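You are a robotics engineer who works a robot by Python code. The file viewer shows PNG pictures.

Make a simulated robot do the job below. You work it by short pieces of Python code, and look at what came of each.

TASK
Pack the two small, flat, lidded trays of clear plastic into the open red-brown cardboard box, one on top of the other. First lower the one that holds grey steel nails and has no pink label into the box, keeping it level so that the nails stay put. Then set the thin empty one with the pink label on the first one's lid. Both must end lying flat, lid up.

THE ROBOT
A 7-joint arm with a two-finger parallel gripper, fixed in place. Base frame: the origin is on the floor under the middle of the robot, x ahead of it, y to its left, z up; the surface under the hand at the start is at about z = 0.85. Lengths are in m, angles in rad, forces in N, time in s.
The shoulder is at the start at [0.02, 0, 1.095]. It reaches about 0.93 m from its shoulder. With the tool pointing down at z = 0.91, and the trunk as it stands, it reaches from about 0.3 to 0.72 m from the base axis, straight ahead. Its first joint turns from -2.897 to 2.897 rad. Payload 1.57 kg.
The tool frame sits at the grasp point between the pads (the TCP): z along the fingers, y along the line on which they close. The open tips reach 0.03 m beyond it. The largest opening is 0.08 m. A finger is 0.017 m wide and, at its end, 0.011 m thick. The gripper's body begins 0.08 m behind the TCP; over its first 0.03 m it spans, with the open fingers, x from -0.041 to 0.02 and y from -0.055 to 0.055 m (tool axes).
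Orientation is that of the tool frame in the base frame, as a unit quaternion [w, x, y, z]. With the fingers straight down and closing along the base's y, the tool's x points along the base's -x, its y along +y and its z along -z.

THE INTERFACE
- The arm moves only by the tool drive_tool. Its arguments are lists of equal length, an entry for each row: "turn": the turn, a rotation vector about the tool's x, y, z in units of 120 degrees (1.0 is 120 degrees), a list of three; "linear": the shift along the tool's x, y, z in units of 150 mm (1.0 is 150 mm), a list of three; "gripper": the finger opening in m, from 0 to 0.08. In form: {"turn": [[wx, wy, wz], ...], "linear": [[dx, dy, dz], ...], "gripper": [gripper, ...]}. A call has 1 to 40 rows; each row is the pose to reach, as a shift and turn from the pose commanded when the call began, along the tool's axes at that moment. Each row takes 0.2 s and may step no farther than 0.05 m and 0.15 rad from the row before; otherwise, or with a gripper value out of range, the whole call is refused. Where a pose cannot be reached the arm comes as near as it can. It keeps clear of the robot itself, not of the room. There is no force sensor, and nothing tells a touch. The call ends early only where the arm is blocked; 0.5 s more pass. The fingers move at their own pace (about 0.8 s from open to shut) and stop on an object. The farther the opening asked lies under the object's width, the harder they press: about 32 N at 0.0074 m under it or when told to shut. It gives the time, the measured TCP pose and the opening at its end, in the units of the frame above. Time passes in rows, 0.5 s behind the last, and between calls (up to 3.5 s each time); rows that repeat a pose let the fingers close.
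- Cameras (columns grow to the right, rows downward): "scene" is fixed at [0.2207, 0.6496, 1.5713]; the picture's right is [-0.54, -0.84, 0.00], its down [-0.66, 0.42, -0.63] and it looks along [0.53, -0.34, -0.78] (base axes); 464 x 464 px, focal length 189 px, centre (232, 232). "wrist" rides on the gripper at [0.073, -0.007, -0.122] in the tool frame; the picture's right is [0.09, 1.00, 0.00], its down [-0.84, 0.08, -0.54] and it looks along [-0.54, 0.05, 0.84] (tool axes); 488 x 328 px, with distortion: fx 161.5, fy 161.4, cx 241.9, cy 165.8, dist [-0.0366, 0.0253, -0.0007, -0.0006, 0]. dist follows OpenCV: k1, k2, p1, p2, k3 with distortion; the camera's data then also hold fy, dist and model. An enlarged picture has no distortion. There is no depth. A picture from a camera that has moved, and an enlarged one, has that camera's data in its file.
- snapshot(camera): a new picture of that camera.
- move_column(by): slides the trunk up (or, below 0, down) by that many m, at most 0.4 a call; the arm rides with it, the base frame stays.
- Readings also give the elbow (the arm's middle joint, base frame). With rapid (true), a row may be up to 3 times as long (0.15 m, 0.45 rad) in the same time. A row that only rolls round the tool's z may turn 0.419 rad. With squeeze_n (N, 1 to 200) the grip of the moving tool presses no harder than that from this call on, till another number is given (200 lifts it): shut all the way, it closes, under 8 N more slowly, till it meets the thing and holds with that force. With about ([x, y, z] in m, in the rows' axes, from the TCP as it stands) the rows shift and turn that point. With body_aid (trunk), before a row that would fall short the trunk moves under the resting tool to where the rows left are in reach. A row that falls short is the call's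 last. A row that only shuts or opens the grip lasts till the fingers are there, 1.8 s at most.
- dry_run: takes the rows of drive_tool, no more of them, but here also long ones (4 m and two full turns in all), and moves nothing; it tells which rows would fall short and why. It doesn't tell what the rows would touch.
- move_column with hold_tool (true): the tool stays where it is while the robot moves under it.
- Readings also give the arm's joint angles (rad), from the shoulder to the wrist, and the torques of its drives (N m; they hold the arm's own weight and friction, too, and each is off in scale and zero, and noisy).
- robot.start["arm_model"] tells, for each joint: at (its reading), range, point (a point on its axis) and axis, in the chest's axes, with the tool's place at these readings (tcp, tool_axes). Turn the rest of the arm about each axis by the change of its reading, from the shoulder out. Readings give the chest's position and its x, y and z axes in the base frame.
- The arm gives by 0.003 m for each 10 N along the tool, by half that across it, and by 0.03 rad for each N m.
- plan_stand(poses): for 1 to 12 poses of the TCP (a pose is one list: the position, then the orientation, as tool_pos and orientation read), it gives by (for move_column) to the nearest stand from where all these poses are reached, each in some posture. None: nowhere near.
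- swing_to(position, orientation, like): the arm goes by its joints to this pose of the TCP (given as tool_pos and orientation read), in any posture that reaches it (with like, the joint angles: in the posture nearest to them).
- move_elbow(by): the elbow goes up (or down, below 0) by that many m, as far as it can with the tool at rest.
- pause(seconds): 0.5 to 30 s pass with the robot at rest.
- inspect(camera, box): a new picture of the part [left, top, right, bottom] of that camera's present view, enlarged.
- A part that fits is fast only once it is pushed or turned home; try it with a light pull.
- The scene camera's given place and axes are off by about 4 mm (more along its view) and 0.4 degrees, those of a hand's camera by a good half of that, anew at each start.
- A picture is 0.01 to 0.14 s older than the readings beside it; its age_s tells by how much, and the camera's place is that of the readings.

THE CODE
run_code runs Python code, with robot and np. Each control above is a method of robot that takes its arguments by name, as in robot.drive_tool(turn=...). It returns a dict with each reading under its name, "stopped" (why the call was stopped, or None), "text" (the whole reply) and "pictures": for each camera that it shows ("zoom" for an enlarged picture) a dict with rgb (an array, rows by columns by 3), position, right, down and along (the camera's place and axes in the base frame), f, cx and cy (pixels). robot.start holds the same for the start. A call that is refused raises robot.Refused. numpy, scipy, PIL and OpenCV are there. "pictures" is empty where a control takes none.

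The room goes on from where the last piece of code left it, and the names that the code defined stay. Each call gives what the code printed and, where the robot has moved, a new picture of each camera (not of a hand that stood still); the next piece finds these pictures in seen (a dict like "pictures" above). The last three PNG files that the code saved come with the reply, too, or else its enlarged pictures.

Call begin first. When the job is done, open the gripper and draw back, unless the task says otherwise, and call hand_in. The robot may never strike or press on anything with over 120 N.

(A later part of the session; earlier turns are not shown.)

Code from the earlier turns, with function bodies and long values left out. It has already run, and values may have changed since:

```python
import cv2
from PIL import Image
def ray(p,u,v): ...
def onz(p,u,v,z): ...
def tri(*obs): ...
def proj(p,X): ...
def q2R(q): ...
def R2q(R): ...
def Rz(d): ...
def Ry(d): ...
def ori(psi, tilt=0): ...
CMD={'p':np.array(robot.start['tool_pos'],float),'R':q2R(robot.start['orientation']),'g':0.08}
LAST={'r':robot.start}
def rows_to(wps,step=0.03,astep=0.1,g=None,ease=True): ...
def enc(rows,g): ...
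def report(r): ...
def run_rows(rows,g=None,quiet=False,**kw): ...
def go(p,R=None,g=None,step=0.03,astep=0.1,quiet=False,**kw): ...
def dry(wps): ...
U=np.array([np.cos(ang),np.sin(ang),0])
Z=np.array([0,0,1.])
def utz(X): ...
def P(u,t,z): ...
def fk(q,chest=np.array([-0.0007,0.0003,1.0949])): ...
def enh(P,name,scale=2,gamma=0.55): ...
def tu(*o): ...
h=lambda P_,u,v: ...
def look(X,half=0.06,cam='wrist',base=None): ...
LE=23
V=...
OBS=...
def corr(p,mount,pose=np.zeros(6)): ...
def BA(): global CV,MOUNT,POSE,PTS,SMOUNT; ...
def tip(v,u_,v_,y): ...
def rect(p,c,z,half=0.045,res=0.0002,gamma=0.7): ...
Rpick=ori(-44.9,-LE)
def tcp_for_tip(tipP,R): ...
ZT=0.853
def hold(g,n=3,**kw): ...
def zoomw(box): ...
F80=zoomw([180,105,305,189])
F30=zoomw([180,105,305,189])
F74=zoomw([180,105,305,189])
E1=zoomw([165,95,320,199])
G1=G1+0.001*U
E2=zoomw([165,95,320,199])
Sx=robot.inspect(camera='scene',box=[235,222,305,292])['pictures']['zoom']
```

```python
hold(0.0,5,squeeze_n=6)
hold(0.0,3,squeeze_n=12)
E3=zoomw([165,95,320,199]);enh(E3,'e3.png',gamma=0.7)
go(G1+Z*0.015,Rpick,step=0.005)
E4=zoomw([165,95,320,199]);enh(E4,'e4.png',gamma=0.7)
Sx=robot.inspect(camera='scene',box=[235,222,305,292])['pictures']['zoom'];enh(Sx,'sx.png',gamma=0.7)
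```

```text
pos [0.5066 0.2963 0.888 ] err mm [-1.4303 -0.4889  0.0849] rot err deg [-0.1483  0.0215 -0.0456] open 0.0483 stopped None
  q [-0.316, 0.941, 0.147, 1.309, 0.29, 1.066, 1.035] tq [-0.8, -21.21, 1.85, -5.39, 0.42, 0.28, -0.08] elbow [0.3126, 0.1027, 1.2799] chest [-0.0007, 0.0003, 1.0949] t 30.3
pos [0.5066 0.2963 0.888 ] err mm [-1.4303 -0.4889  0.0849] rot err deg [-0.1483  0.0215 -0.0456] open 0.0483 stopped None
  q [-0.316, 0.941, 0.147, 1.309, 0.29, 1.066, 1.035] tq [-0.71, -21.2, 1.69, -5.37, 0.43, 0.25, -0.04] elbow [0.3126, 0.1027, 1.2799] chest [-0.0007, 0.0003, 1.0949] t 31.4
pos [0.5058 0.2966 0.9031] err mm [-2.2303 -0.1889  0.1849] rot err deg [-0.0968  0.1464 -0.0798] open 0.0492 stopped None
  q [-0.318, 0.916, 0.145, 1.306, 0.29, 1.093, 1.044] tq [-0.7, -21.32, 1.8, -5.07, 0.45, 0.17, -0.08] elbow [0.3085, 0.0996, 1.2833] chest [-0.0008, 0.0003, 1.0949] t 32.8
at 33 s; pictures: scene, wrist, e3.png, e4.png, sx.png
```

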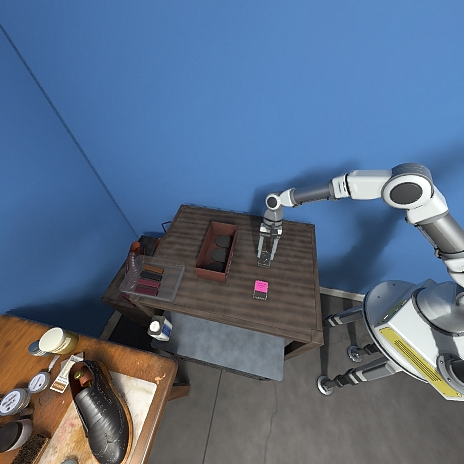

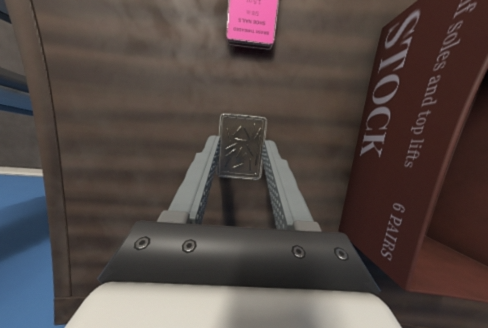

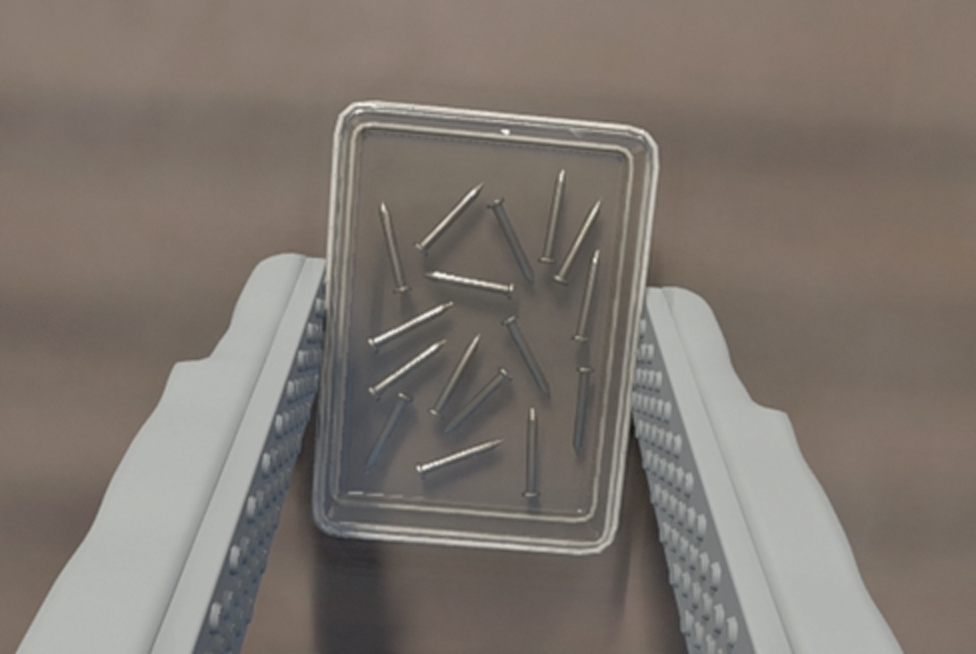

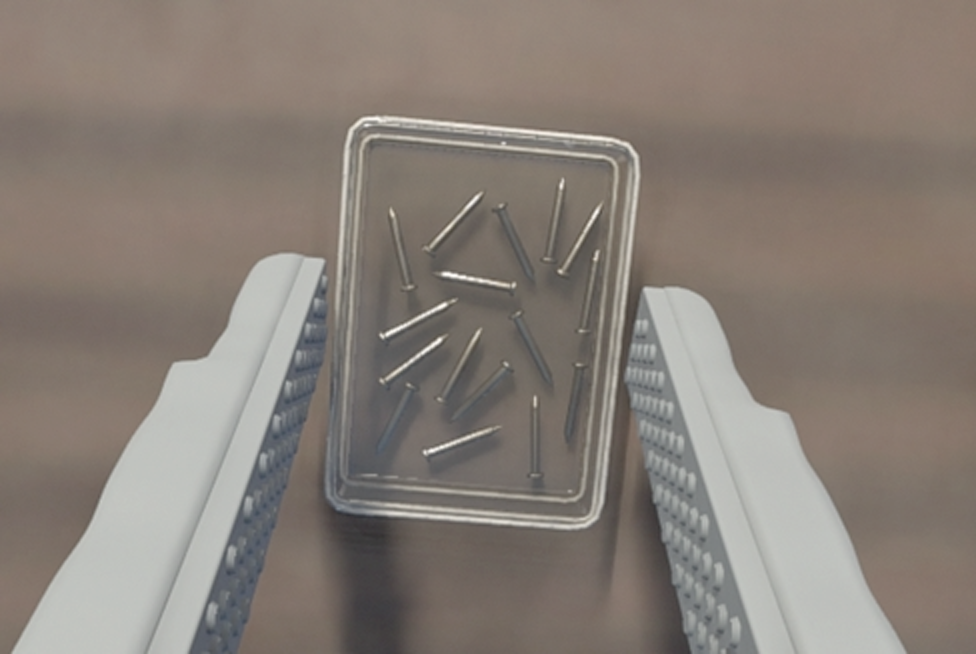

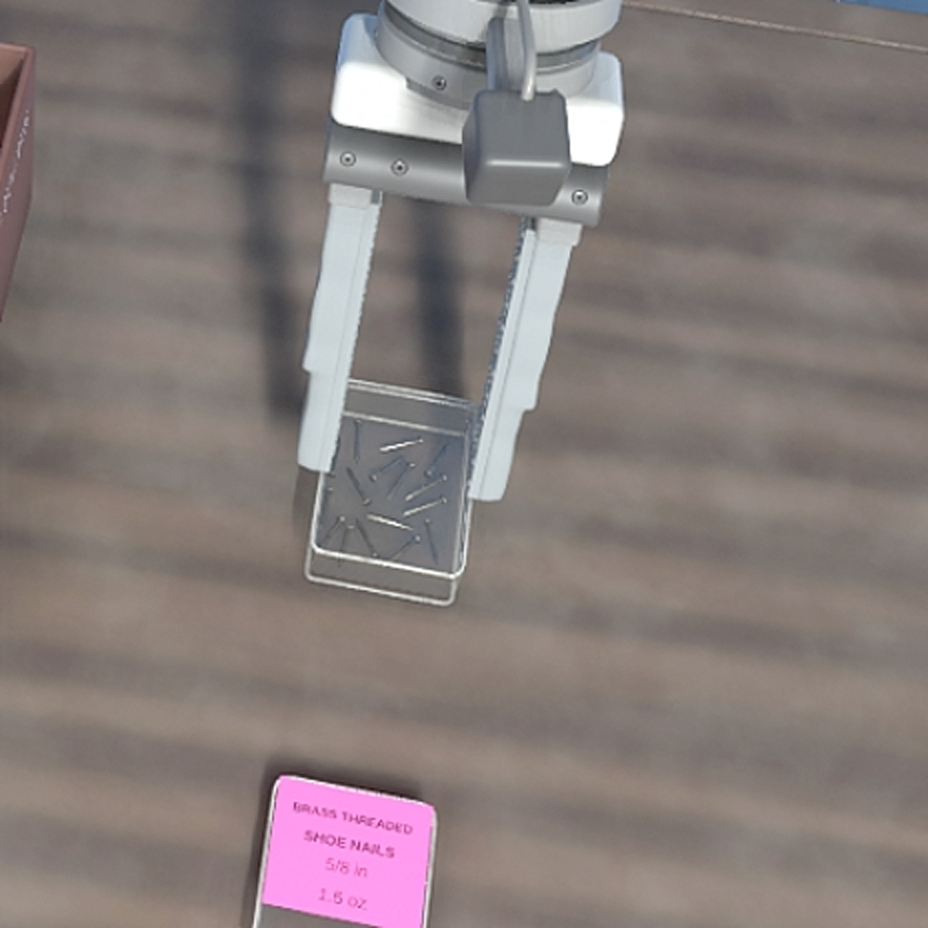

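```python
print(LAST['r']['text'])
r=robot.pause(seconds=1.0);print(r['text'])
E5=zoomw([200,115,282,170]);enh(E5,'e5.png',gamma=0.7)
Sx2=robot.inspect(camera='scene',box=[248,240,282,274])['pictures']['zoom'];enh(Sx2,'sx.png',gamma=0.7)
```

```text
clock: 32.8
tool_pos: [0.5058, 0.2966, 0.9031]
orientation: [-0.185, 0.375, 0.905, 0.075]
opening: 0.0492
joint angles: [-0.318, 0.916, 0.145, 1.306, 0.29, 1.093, 1.044]
joint torques: [-0.7, -21.32, 1.8, -5.07, 0.45, 0.17, -0.08]
elbow: [0.3085, 0.0996, 1.2833]
joints allow a turn about the tool's z of: [2.269, -4.712]
trunk travel left (down, up): [-0.275, 0.205]
chest position: [-0.0008, 0.0003, 1.0949]
chest axes: [[1.0, 0.0, 0.0001], [0.0, 1.0, 0.0], [-0.0001, 0.0, 1.0]]
clock: 36.3
tool_pos: [0.5071, 0.2968, 0.904]
orientation: [-0.185, 0.375, 0.905, 0.075]
opening: 0.0
joint angles: [-0.304, 0.918, 0.169, 1.302, 0.267, 1.093, 1.058]
joint torques: [-0.75, -21.13, 1.85, -5.15, 0.45, 0.23, -0.07]
elbow: [0.3127, 0.0946, 1.2863]
trunk travel left (down, up): [-0.275, 0.205]
chest position: [-0.0002, -0.0003, 1.094]
chest axes: [[1.0, 0.0, 0.0], [0.0, 1.0, 0.0], [0.0, 0.0, 1.0]]
at 36 s; pictures: scene, wrist, e5.png, sx.png
```

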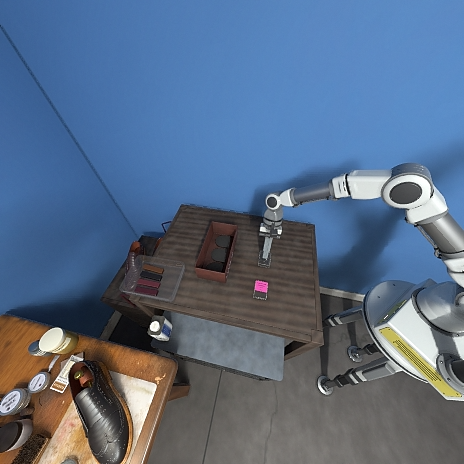

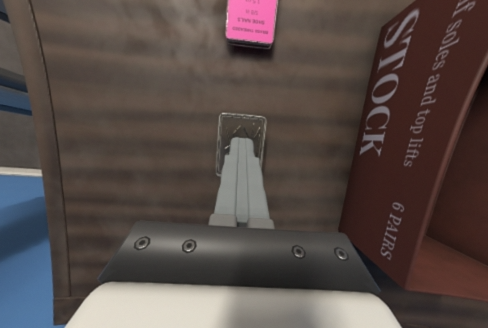

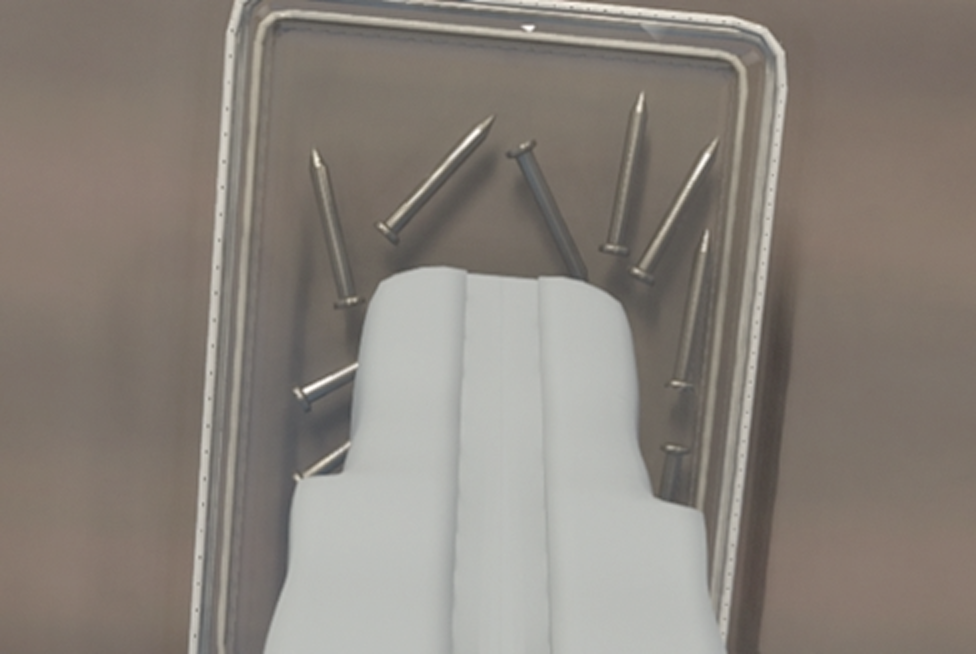

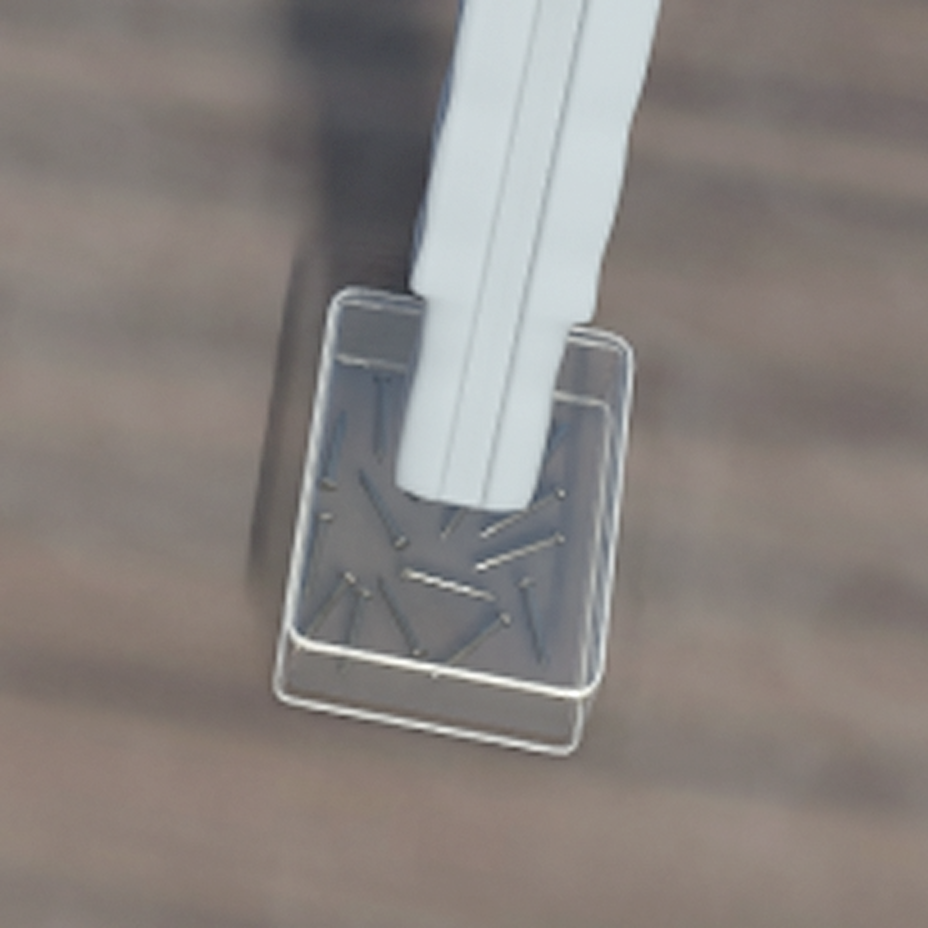

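```python
go(G1+Z*0.028,Rpick,step=0.01)
hold(0.07,4,squeeze_n=200)
E6=zoomw([165,95,320,199]);enh(E6,'e6.png',gamma=0.7)
Image.fromarray(np.hstack([rect(corr(E6,MOUNT),(0.567,0.147),0.8726),rect(CV['F80'],(0.567,0.147),0.8726)])).save('r1.png')
```

```text
pos [0.5073 0.2967 0.9166] err mm [-0.7303 -0.0889  0.6849] rot err deg [-0.0968  0.1464 -0.0798] open 0.0 stopped None
  q [-0.304, 0.897, 0.169, 1.3, 0.269, 1.114, 1.066] tq [-1.05, -20.57, 1.96, -5.82, 0.44, 0.38, -0.08] elbow [0.3082, 0.0935, 1.2911] chest [-0.0002, -0.0003, 1.094] t 37.4
pos [0.5073 0.2967 0.9168] err mm [-0.7303 -0.0889  0.8849] rot err deg [-0.0968  0.1464 -0.0798] open 0.0701 stopped None
  q [-0.304, 0.897, 0.169, 1.3, 0.269, 1.114, 1.066] tq [-0.76, -20.92, 1.76, -5.53, 0.41, 0.24, -0.06] elbow [0.3082, 0.0935, 1.2911] chest [-0.0002, -0.0003, 1.094] t 38.9
at 39 s; pictures: scene, wrist, e6.png, r1.png
```

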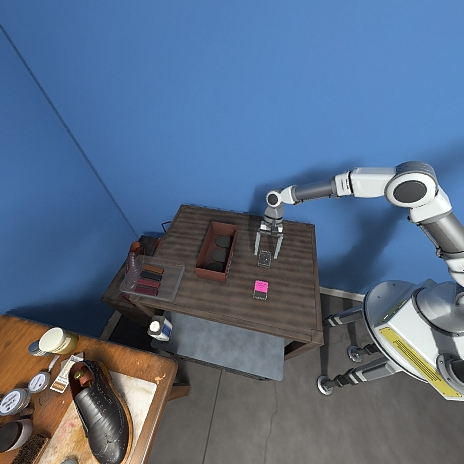

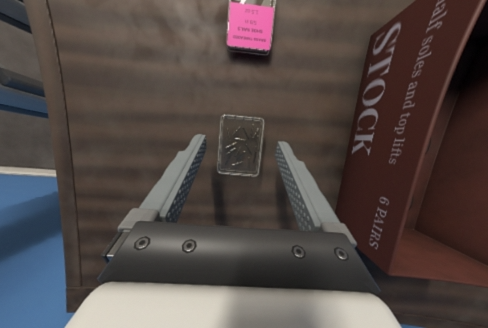

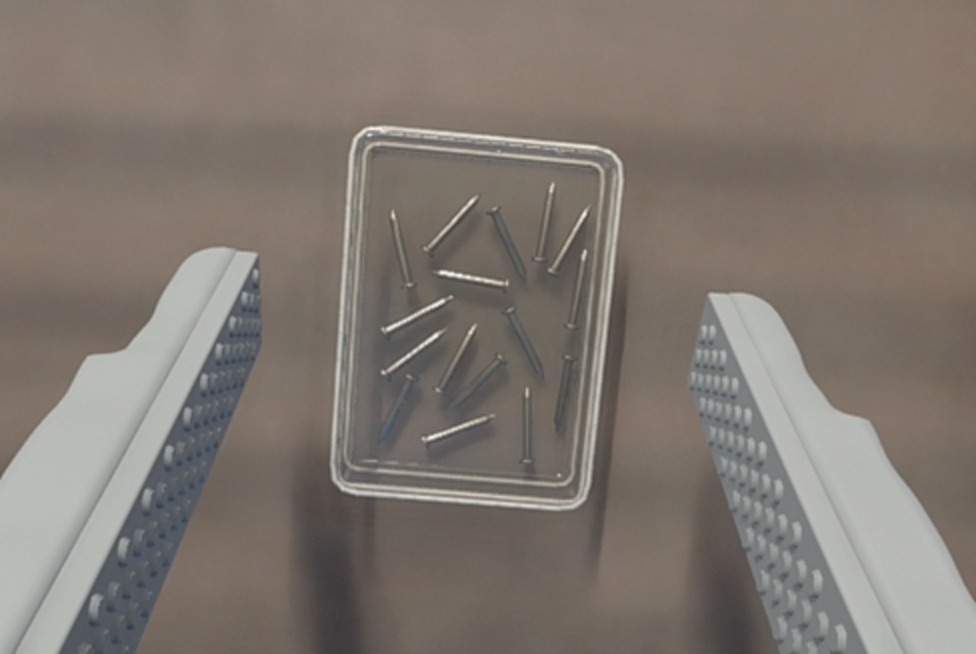

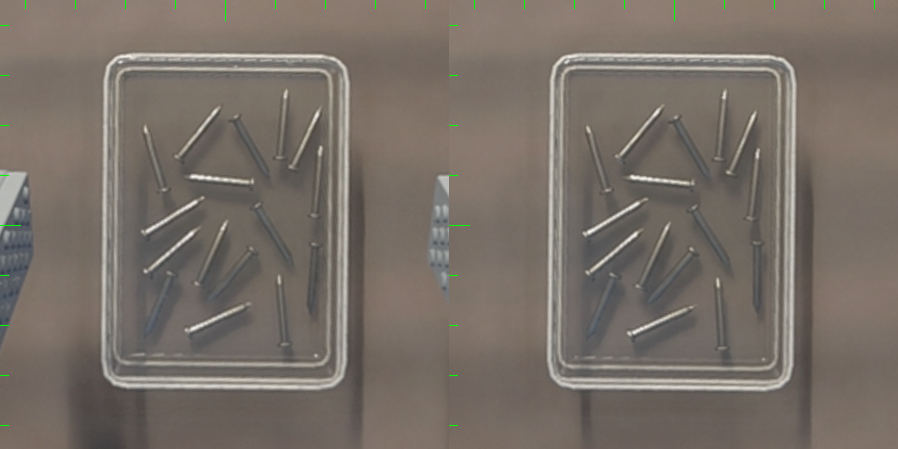

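```python
go(G1,Rpick,step=0.01)
hold(0.055,3)
E7=zoomw([165,95,320,199]);enh(E7,'e7.png',gamma=0.7)
```

```text
pos [0.5072 0.2957 0.8889] err mm [-0.8303 -1.0889  0.9849] rot err deg [-0.0968  0.1464 -0.0798] open 0.0701 stopped None
  q [-0.304, 0.942, 0.169, 1.306, 0.271, 1.068, 1.049] tq [-1.21, -21.19, 1.77, -5.34, 0.39, 0.13, -0.08] elbow [0.3144, 0.0983, 1.2795] chest [-0.0002, -0.0003, 1.094] t 40.2
pos [0.5072 0.2957 0.8889] err mm [-0.8303 -1.0889  0.9849] rot err deg [-0.0968  0.1464 -0.0798] open 0.0553 stopped None
  q [-0.304, 0.942, 0.169, 1.306, 0.271, 1.068, 1.049] tq [-1.05, -21.19, 2.13, -5.02, 0.44, 0.24, -0.09] elbow [0.3144, 0.0983, 1.2795] chest [-0.0002, -0.0003, 1.094] t 41.2
at 41 s; pictures: scene, wrist, e7.png
```

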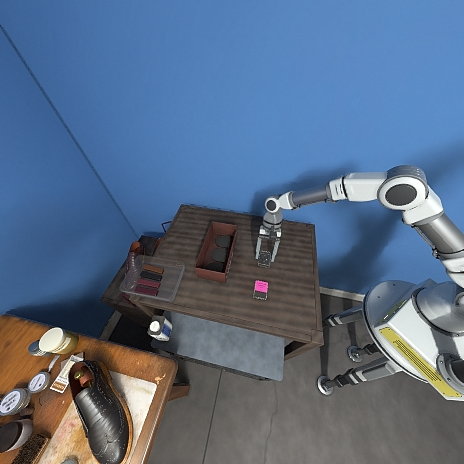

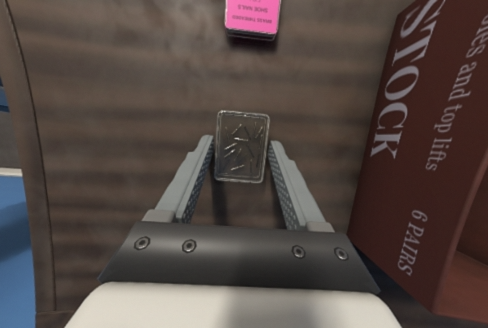

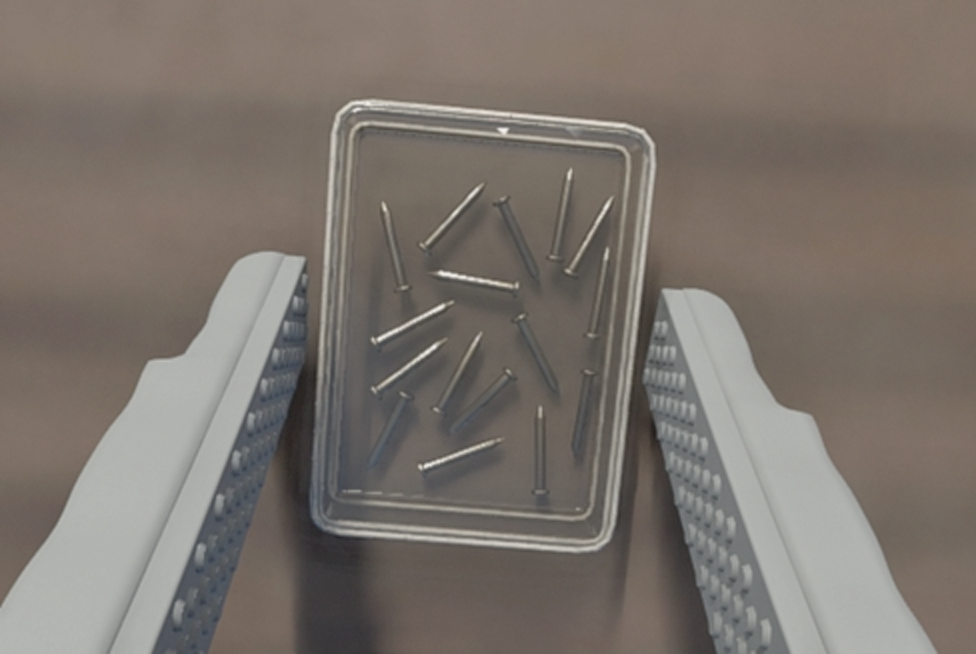

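```python
hold(0.045,4)
for i in range(2):
    r=robot.pause(seconds=1.0);print(r['clock'],r['opening'])
E8=zoomw([165,95,320,199]);enh(E8,'e8.png',gamma=0.7)
go(G1+Z*0.004,Rpick,step=0.002)
E9=zoomw([165,95,320,199]);enh(E9,'e9.png',gamma=0.7)
```

```text
pos [0.5073 0.2957 0.8889] err mm [-0.7303 -1.0889  0.9849] rot err deg [-0.0968  0.1464 -0.0798] open 0.0483 stopped None
  q [-0.304, 0.942, 0.169, 1.306, 0.271, 1.066, 1.049] tq [-0.97, -21.01, 1.91, -5.08, 0.41, 0.3, -0.06] elbow [0.3144, 0.0983, 1.2795] chest [-0.0002, -0.0003, 1.094] t 42.4
43.4 0.0483
44.4 0.0483
pos [0.5067 0.2964 0.8925] err mm [-1.3303 -0.3889  0.5849] rot err deg [-0.0968  0.1464 -0.0798] open 0.0483 stopped None
  q [-0.304, 0.937, 0.169, 1.306, 0.271, 1.073, 1.051] tq [-0.84, -21.39, 1.96, -5.31, 0.42, 0.37, -0.05] elbow [0.3147, 0.0988, 1.2822] chest [-0.0002, -0.0003, 1.094] t 45.3
at 45 s; pictures: scene, wrist, e8.png, e9.png
```

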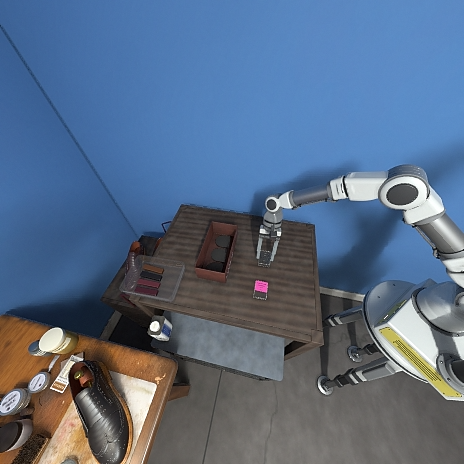

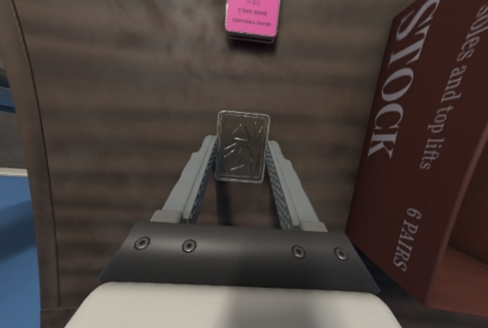

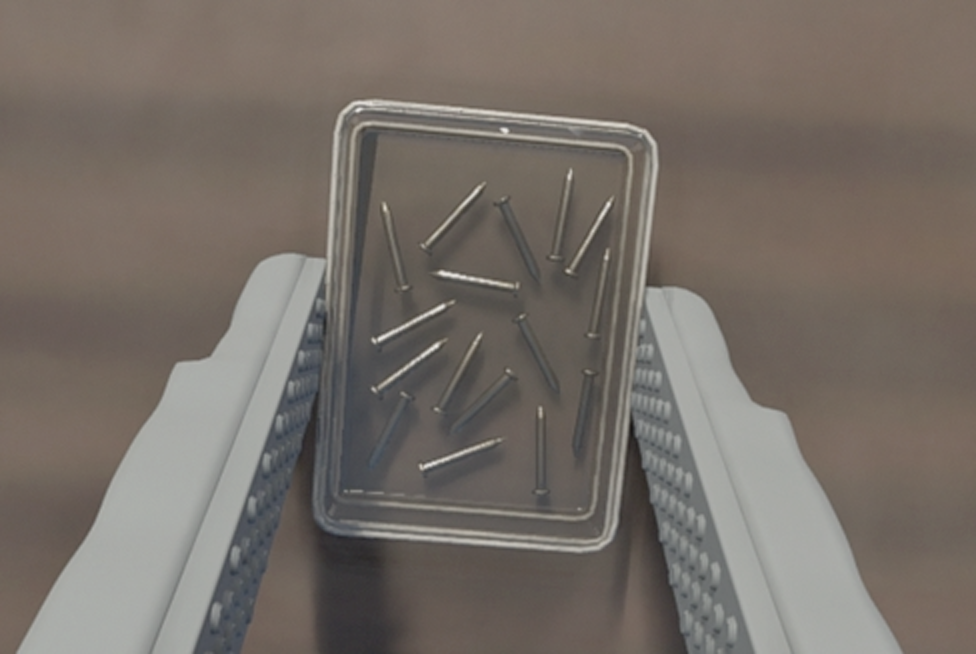

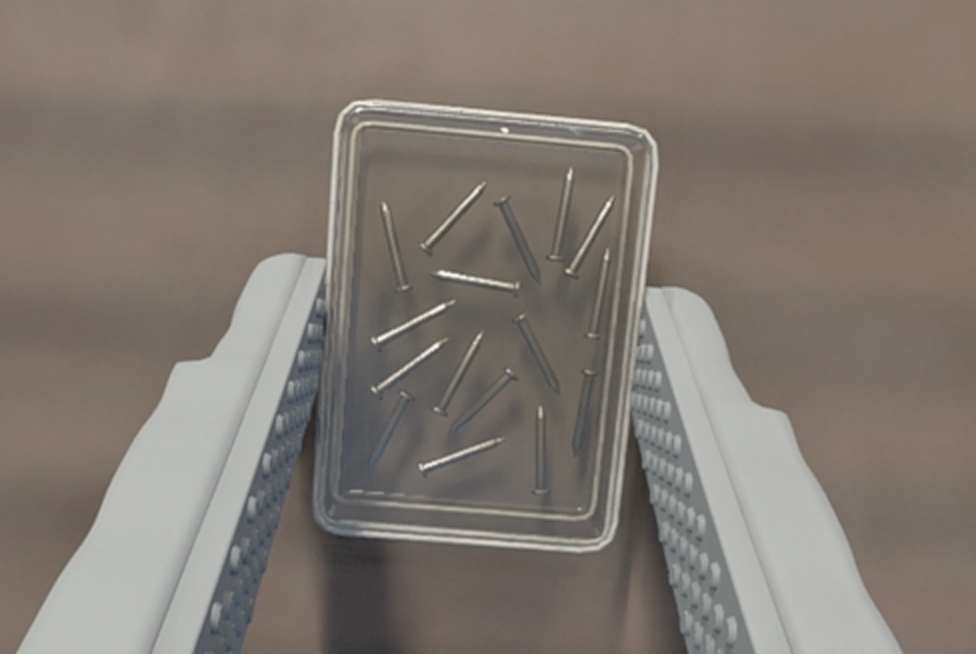

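```python
go(G1+Z*0.115,Rpick,step=0.012)
E10=zoomw([165,95,320,199]);enh(E10,'e10.png',gamma=0.7)
Rplace=ori(-134.9,-LE)
PL=P(0.7585,0.1285,0.8879+0.011)
up=PL.copy();up[2]=G1[2]+0.115
dry([((CMD['p']+up)/2,ori(-90,-LE)),(up,Rplace),(PL,Rplace)])
```

```text
pos [0.5084 0.2976 1.0026] err mm [ 0.3697  0.8111 -0.3151] rot err deg [-0.0968  0.1464 -0.0798] open 0.0483 stopped None
  q [-0.309, 0.785, 0.166, 1.239, 0.271, 1.278, 1.122] tq [-0.82, -20.76, 1.61, -6.43, 0.46, 0.34, -0.05] elbow [0.284, 0.0917, 1.3257] chest [-0.0002, -0.0003, 1.094] t 48.5
every row is in reach
at 49 s; pictures: scene, wrist, e10.png
```

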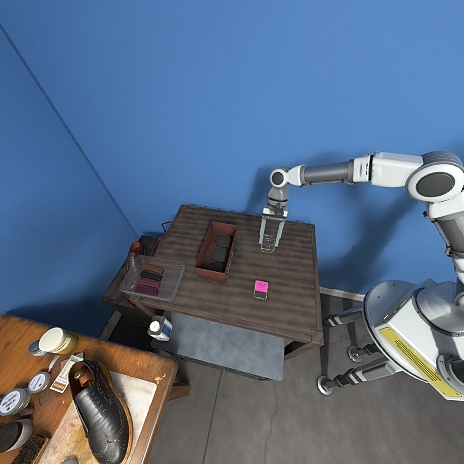

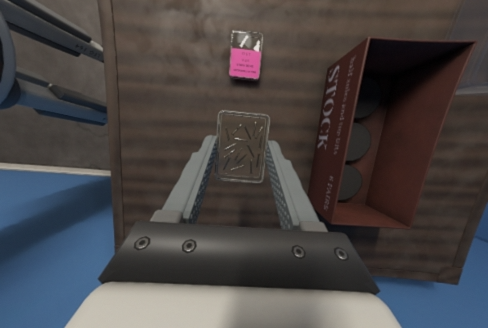

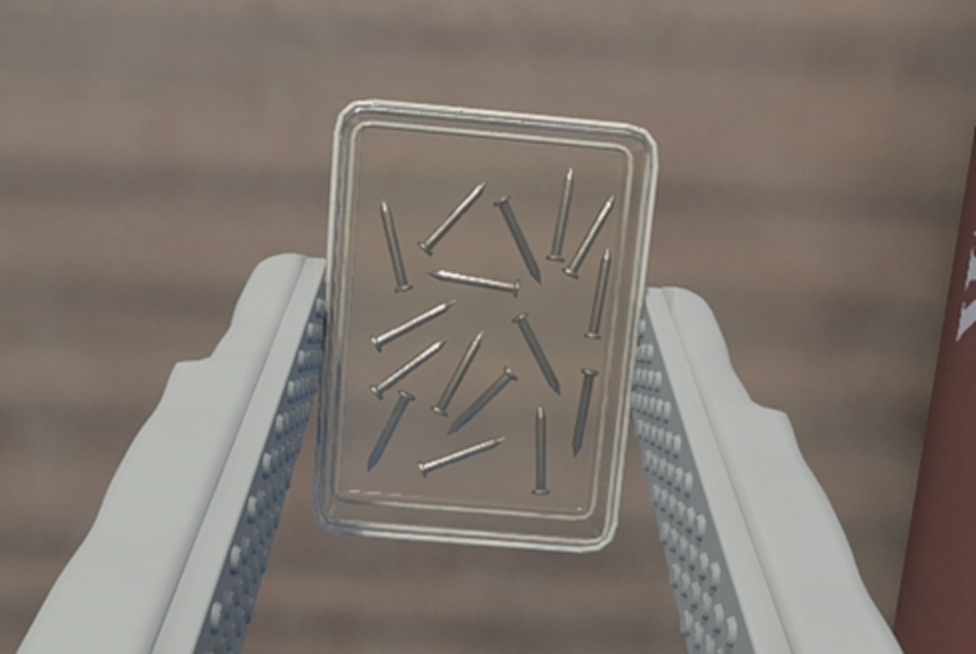

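```python
rows=rows_to([(up,Rplace)],0.012,0.064);print(len(rows))
print(robot.dry_run(**enc(rows,CMD['g']))['text'])
run_rows(rows)
E11=zoomw([165,95,320,199]);enh(E11,'e11.png',gamma=0.7)
```

```text
39
every row is in reach
pos [0.6224 0.4536 1.0038] err mm [-0.1044  1.5792  0.8849] rot err deg [-0.0816  0.2243  0.2593] open 0.0483 stopped None
  q [-0.735, 1.054, -0.312, 0.738, 0.4, 0.998, 2.826] tq [-1.04, -24.09, -1.52, -6.49, 0.14, -0.79, -0.08] elbow [0.2728, 0.2135, 1.245] chest [-0.0002, -0.0002, 1.094] t 56.5
at 56 s; pictures: scene, wrist, e11.png
```

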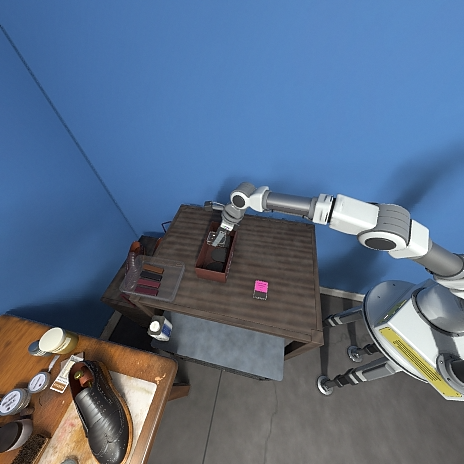

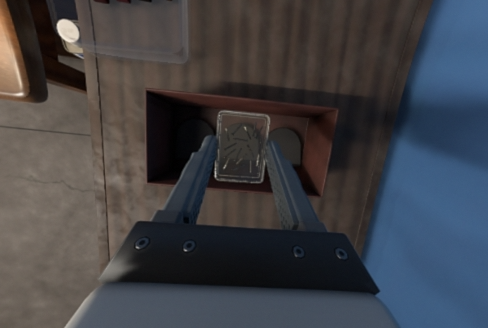

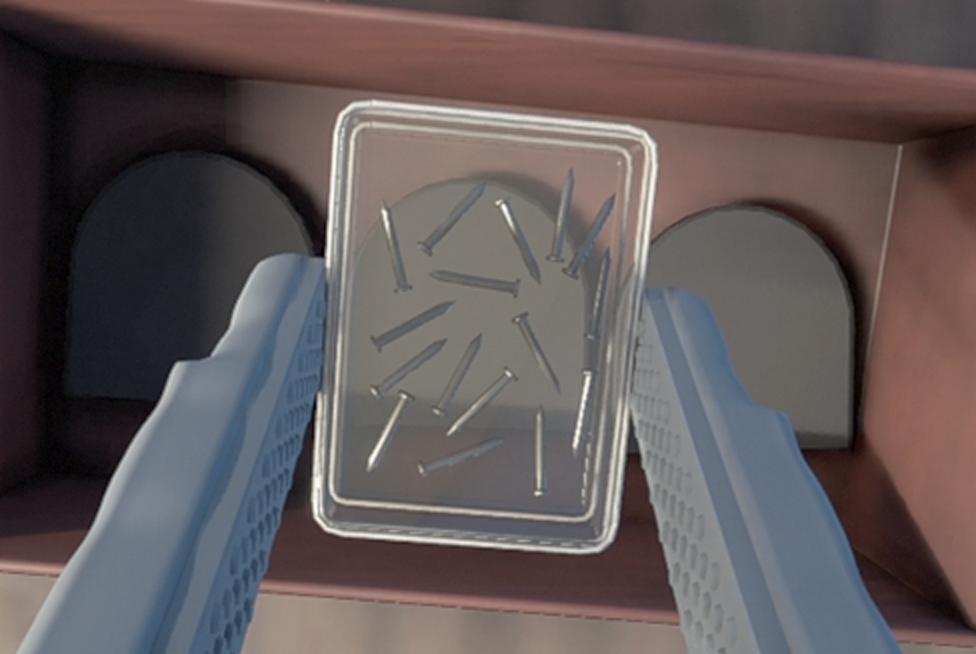

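```python
go(PL+Z*0.015,Rplace,step=0.01)
E12=zoomw([165,95,320,199]);enh(E12,'e12.png',gamma=0.6)
Sx=robot.inspect(camera='scene',box=[185,205,260,280])['pictures']['zoom'];enh(Sx,'sx.png',gamma=0.6)
```

```text
pos [0.6222 0.4495 0.9162] err mm [-0.3044 -2.5208  2.3   ] rot err deg [-0.0816  0.2243  0.2593] open 0.0483 stopped None
  q [-0.733, 1.136, -0.283, 0.836, 0.424, 0.82, 2.779] tq [-1.37, -24.7, -1.08, -6.39, 0.27, -0.77, -0.12] elbow [0.2788, 0.2195, 1.2147] chest [-0.0002, -0.0003, 1.094] t 59.5
at 59 s; pictures: scene, wrist, e12.png, sx.png
```

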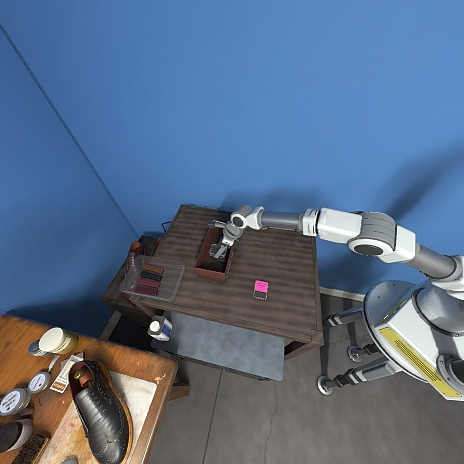

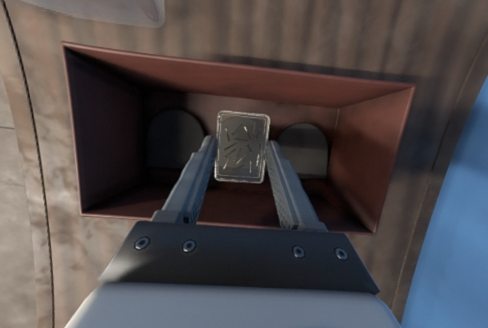

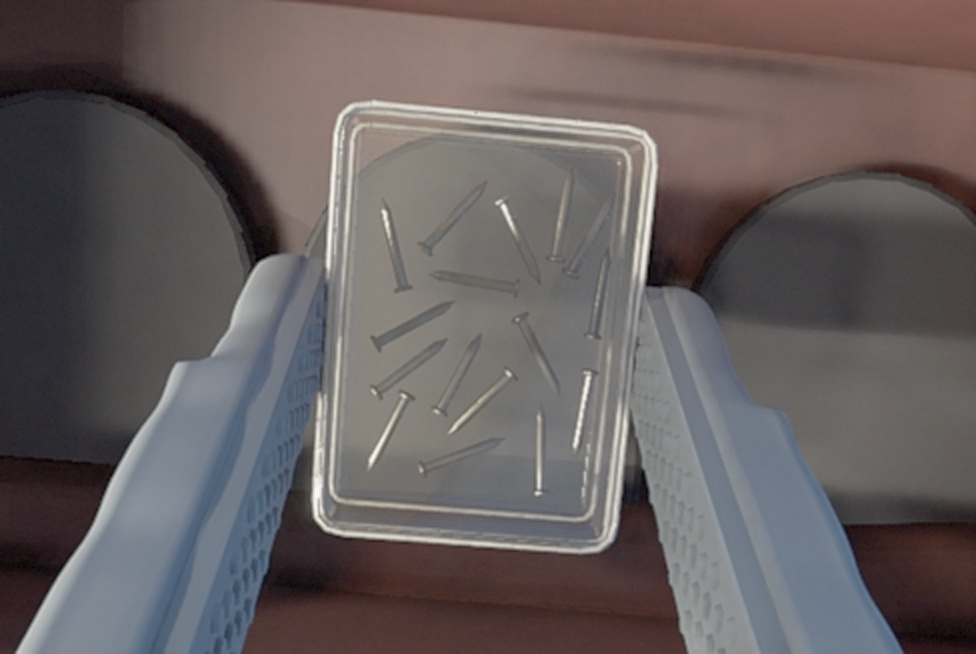

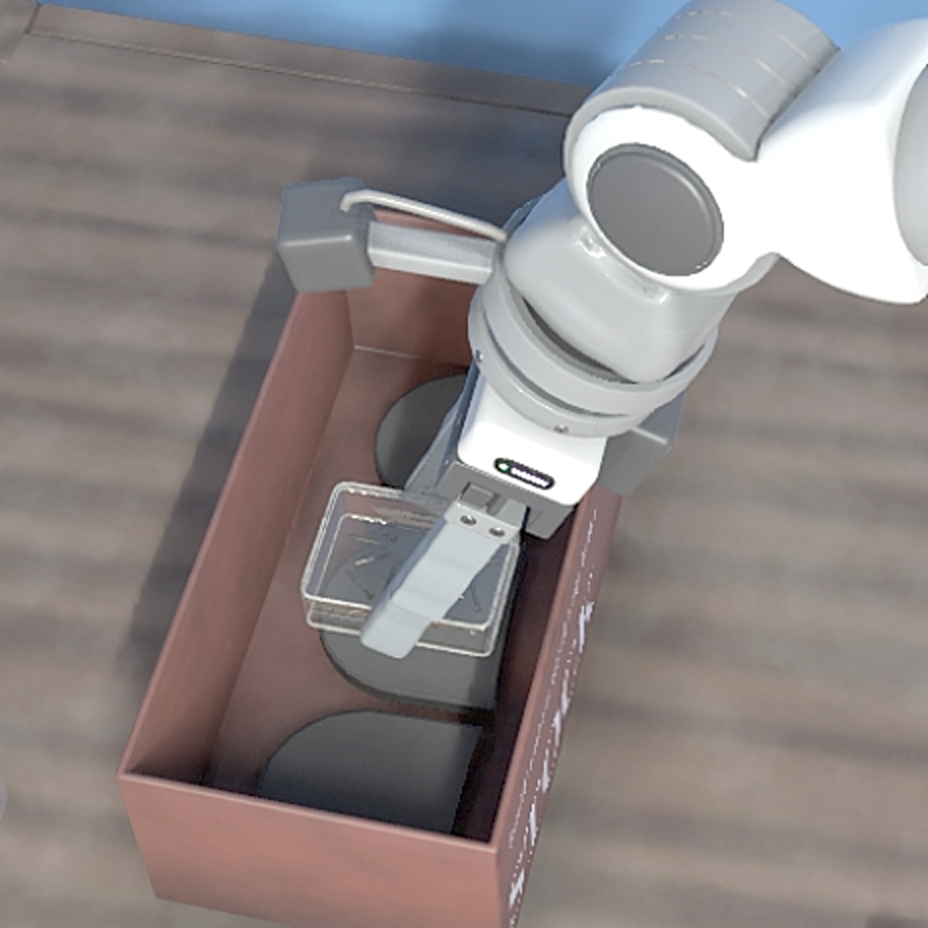

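```python
def gray(p): return cv2.cvtColor(p['rgb'],cv2.COLOR_RGB2GRAY).astype(np.float32)
def shift(a,b,box,m=12):
    l,t,r_,bt=box;tp=gray(a)[t:bt,l:r_];im=gray(b)[max(t-m,0):bt+m,max(l-m,0):r_+m]
    res=cv2.matchTemplate(im,tp,cv2.TM_CCOEFF_NORMED);_,mx,_,(x,y)=cv2.minMaxLoc(res)
    def sub(v,i): 
        if 0<i<len(v)-1: return i+0.5*(v[i-1]-v[i+1])/(v[i-1]-2*v[i]+v[i+1])
        return i
    return round(float(sub(res[y],x)-(l-max(l-m,0))),2),round(float(sub(res[:,x],y)-(t-max(t-m,0))),2)
def rimw():
    return zoomw([40,25,440,294])
log=[]
def stepz(base,dz,R):
    r=go(base+Z*dz,R,step=0.004,quiet=True)
    a=zoomw([165,95,320,199]);w=rimw();log.append((dz,a,w))
    s=''
    if len(log)>1:
        s=('tray',shift(log[0][1],a,(160,40,200,80),6),shift(log[0][1],a,(275,245,315,285),6),'rim',shift(log[0][2],w,(16,14,46,44),14),shift(log[0][2],w,(425,62,465,102),14))
    print(dz,'z',r['tool_pos'][2],'fk',round(fk(r['joint angles'],np.array(r['chest position']))[0][2],4),'tq',r['joint torques'][1],r['joint torques'][3],r['joint torques'][5],r['opening'],s)
for dz in (0.007,0.005,0.003,0.0015,0.0): stepz(PL,dz,Rplace)
enh(log[-1][1],'e12.png',gamma=0.6);enh(log[-1][2],'e13.png',gamma=0.6)
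Sx=robot.inspect(camera='scene',box=[195,230,240,275])['pictures']['zoom'];enh(Sx,'sx.png',gamma=0.6)
```

```text
0.007 z 0.9068 fk 0.9062 tq -24.11 -6.51 -0.55 0.0483 
0.005 z 0.9046 fk 0.9038 tq -23.56 -6.52 -0.54 0.0483 ('tray', (-0.0, -0.02), (0.02, -0.01), 'rim', (-4.36, -4.86), (4.02, -3.65))
0.003 z 0.9026 fk 0.9018 tq -24.37 -6.11 -0.79 0.0483 ('tray', (0.0, -0.03), (0.01, -0.02), 'rim', (-10.73, -8.1), (9.16, -4.93))
0.0015 z 0.9011 fk 0.9005 tq -24.09 -6.18 -0.73 0.0483 ('tray', (0.0, -0.03), (0.01, -0.01), 'rim', (-14.0, -9.88), (11.89, -5.89))
0.0 z 0.8993 fk 0.8999 tq -24.23 -6.17 -0.79 0.0483 ('tray', (-0.0, -0.03), (0.02, -0.01), 'rim', (-14.0, -11.12), (14.0, -6.53))
at 63 s; pictures: scene, wrist, e12.png, e13.png, sx.png
```

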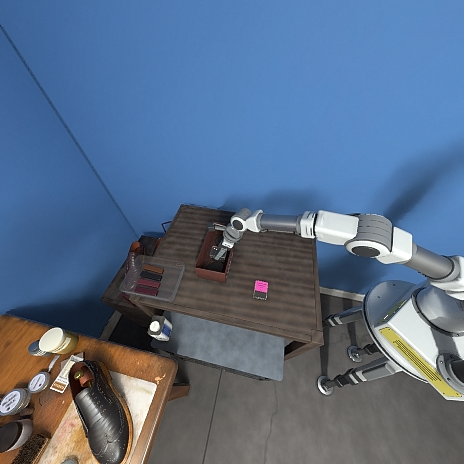

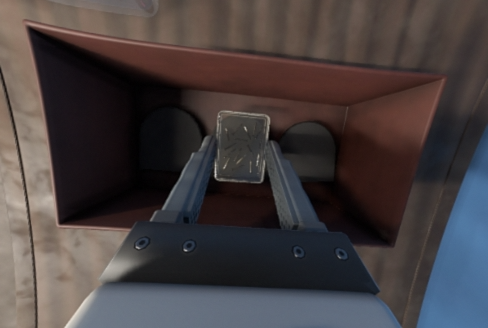

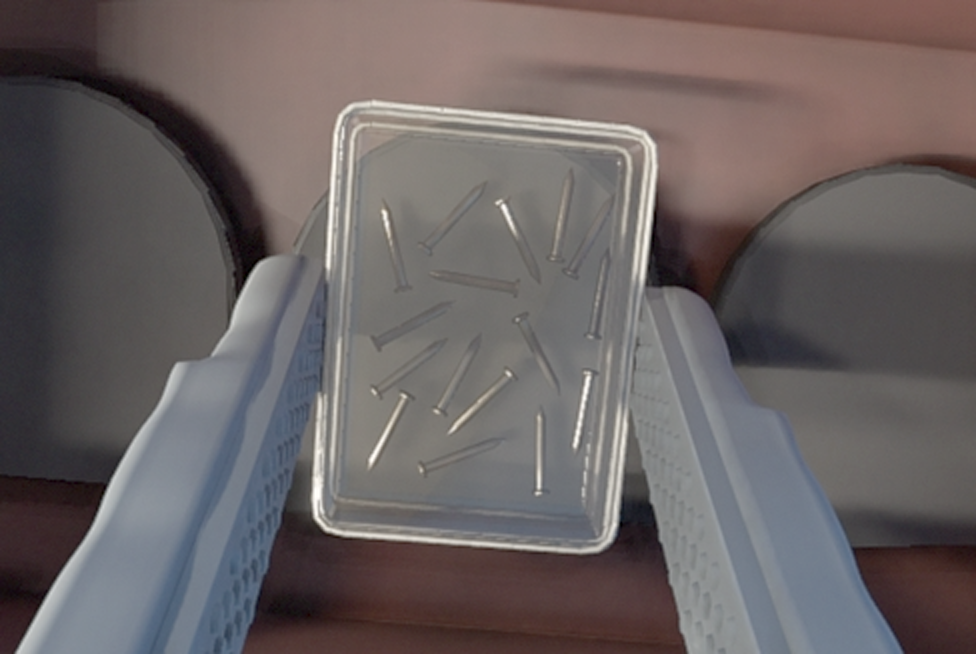

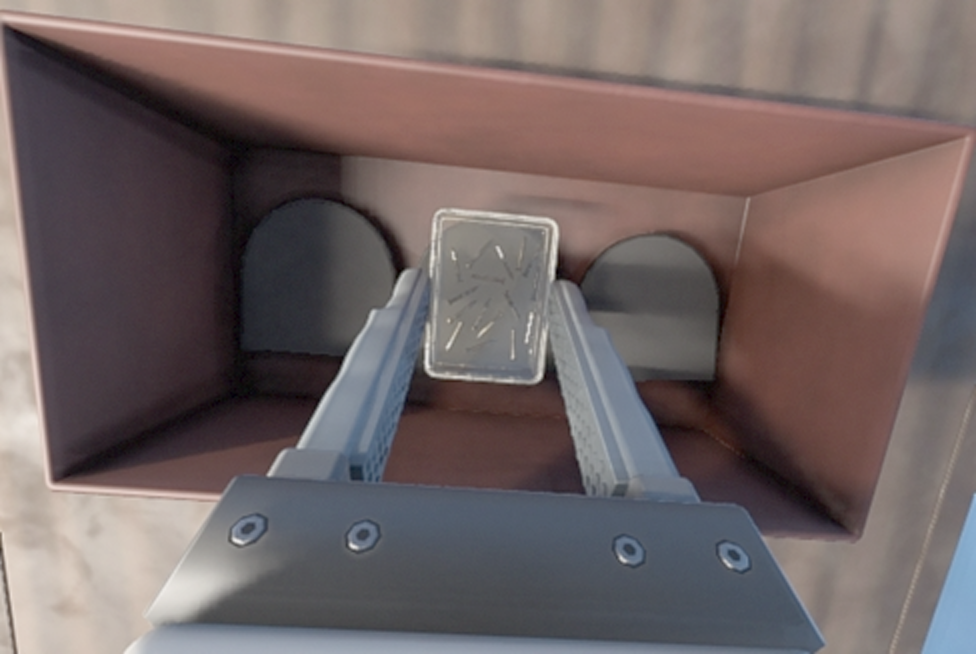

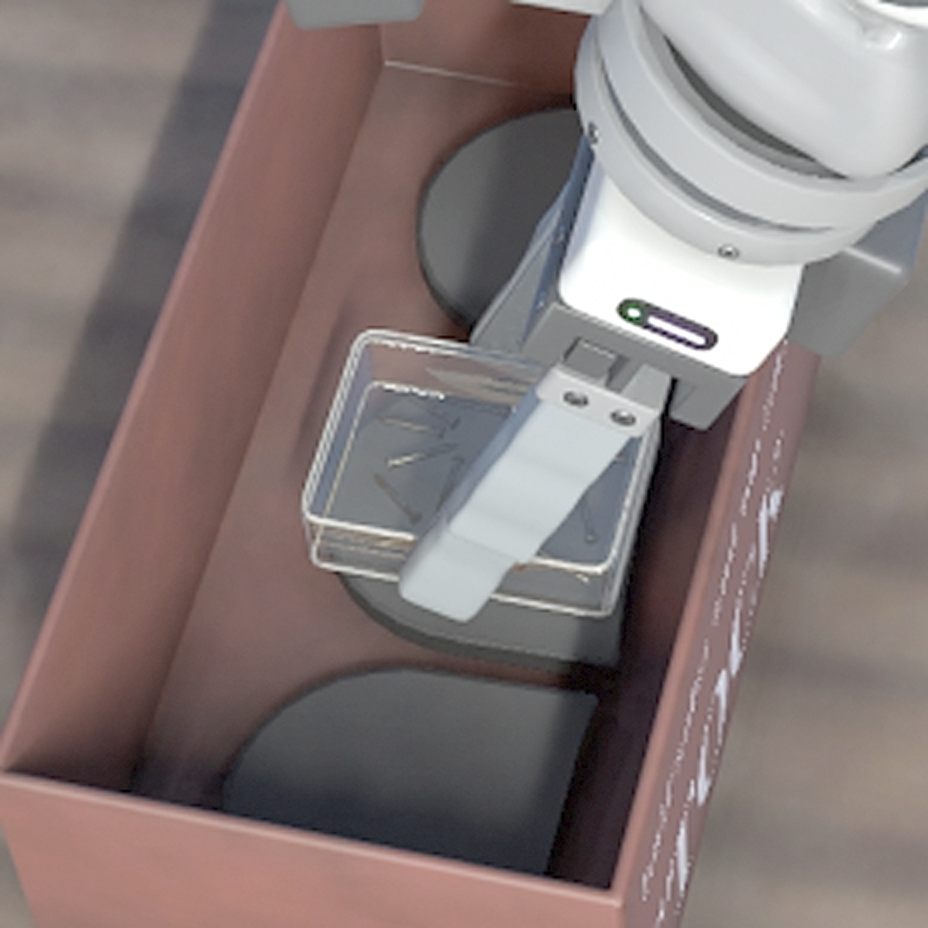

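```python
def stepz(base,dz,R,tb=((160,40,200,80),(275,245,315,285))):
    r=go(base+Z*dz,R,step=0.004,quiet=True)
    a=zoomw([165,95,320,199]);w=zoomw([10,10,480,326]);log.append((dz,a,w))
    s=''
    if len(log)>1:
        s=('tray',shift(log[0][1],a,tb[0],6),shift(log[0][1],a,tb[1],6),'rim',shift(log[-2][2],w,(40,200,75,240),8),shift(log[-2][2],w,(380,220,415,255),8))
    print(dz,'z',r['tool_pos'][2],'fk',round(fk(r['joint angles'],np.array(r['chest position']))[0][2],4),'tq',r['joint torques'][1],r['joint torques'][3],r['joint torques'][5],r['opening'],s)
    return r
log=[(0,log[-1][1],zoomw([10,10,480,326]))]
for dz in (-0.001,-0.002,-0.003,-0.004):
    r=stepz(PL,dz,Rplace)
    if r['joint torques'][1]>-22.5: break
enh(log[-1][1],'e12.png',gamma=0.6)
Sx=robot.inspect(camera='scene',box=[195,230,240,275])['pictures']['zoom'];enh(Sx,'sx.png',gamma=0.6)
```

```text
-0.001 z 0.9001 fk 0.8983 tq -21.89 -5.82 -0.22 0.0483 ('tray', (0.03, 0.03), (0.01, 0.01), 'rim', (0.24, 0.29), (1.94, 0.25))
at 64 s; pictures: scene, wrist, e12.png, sx.png
```

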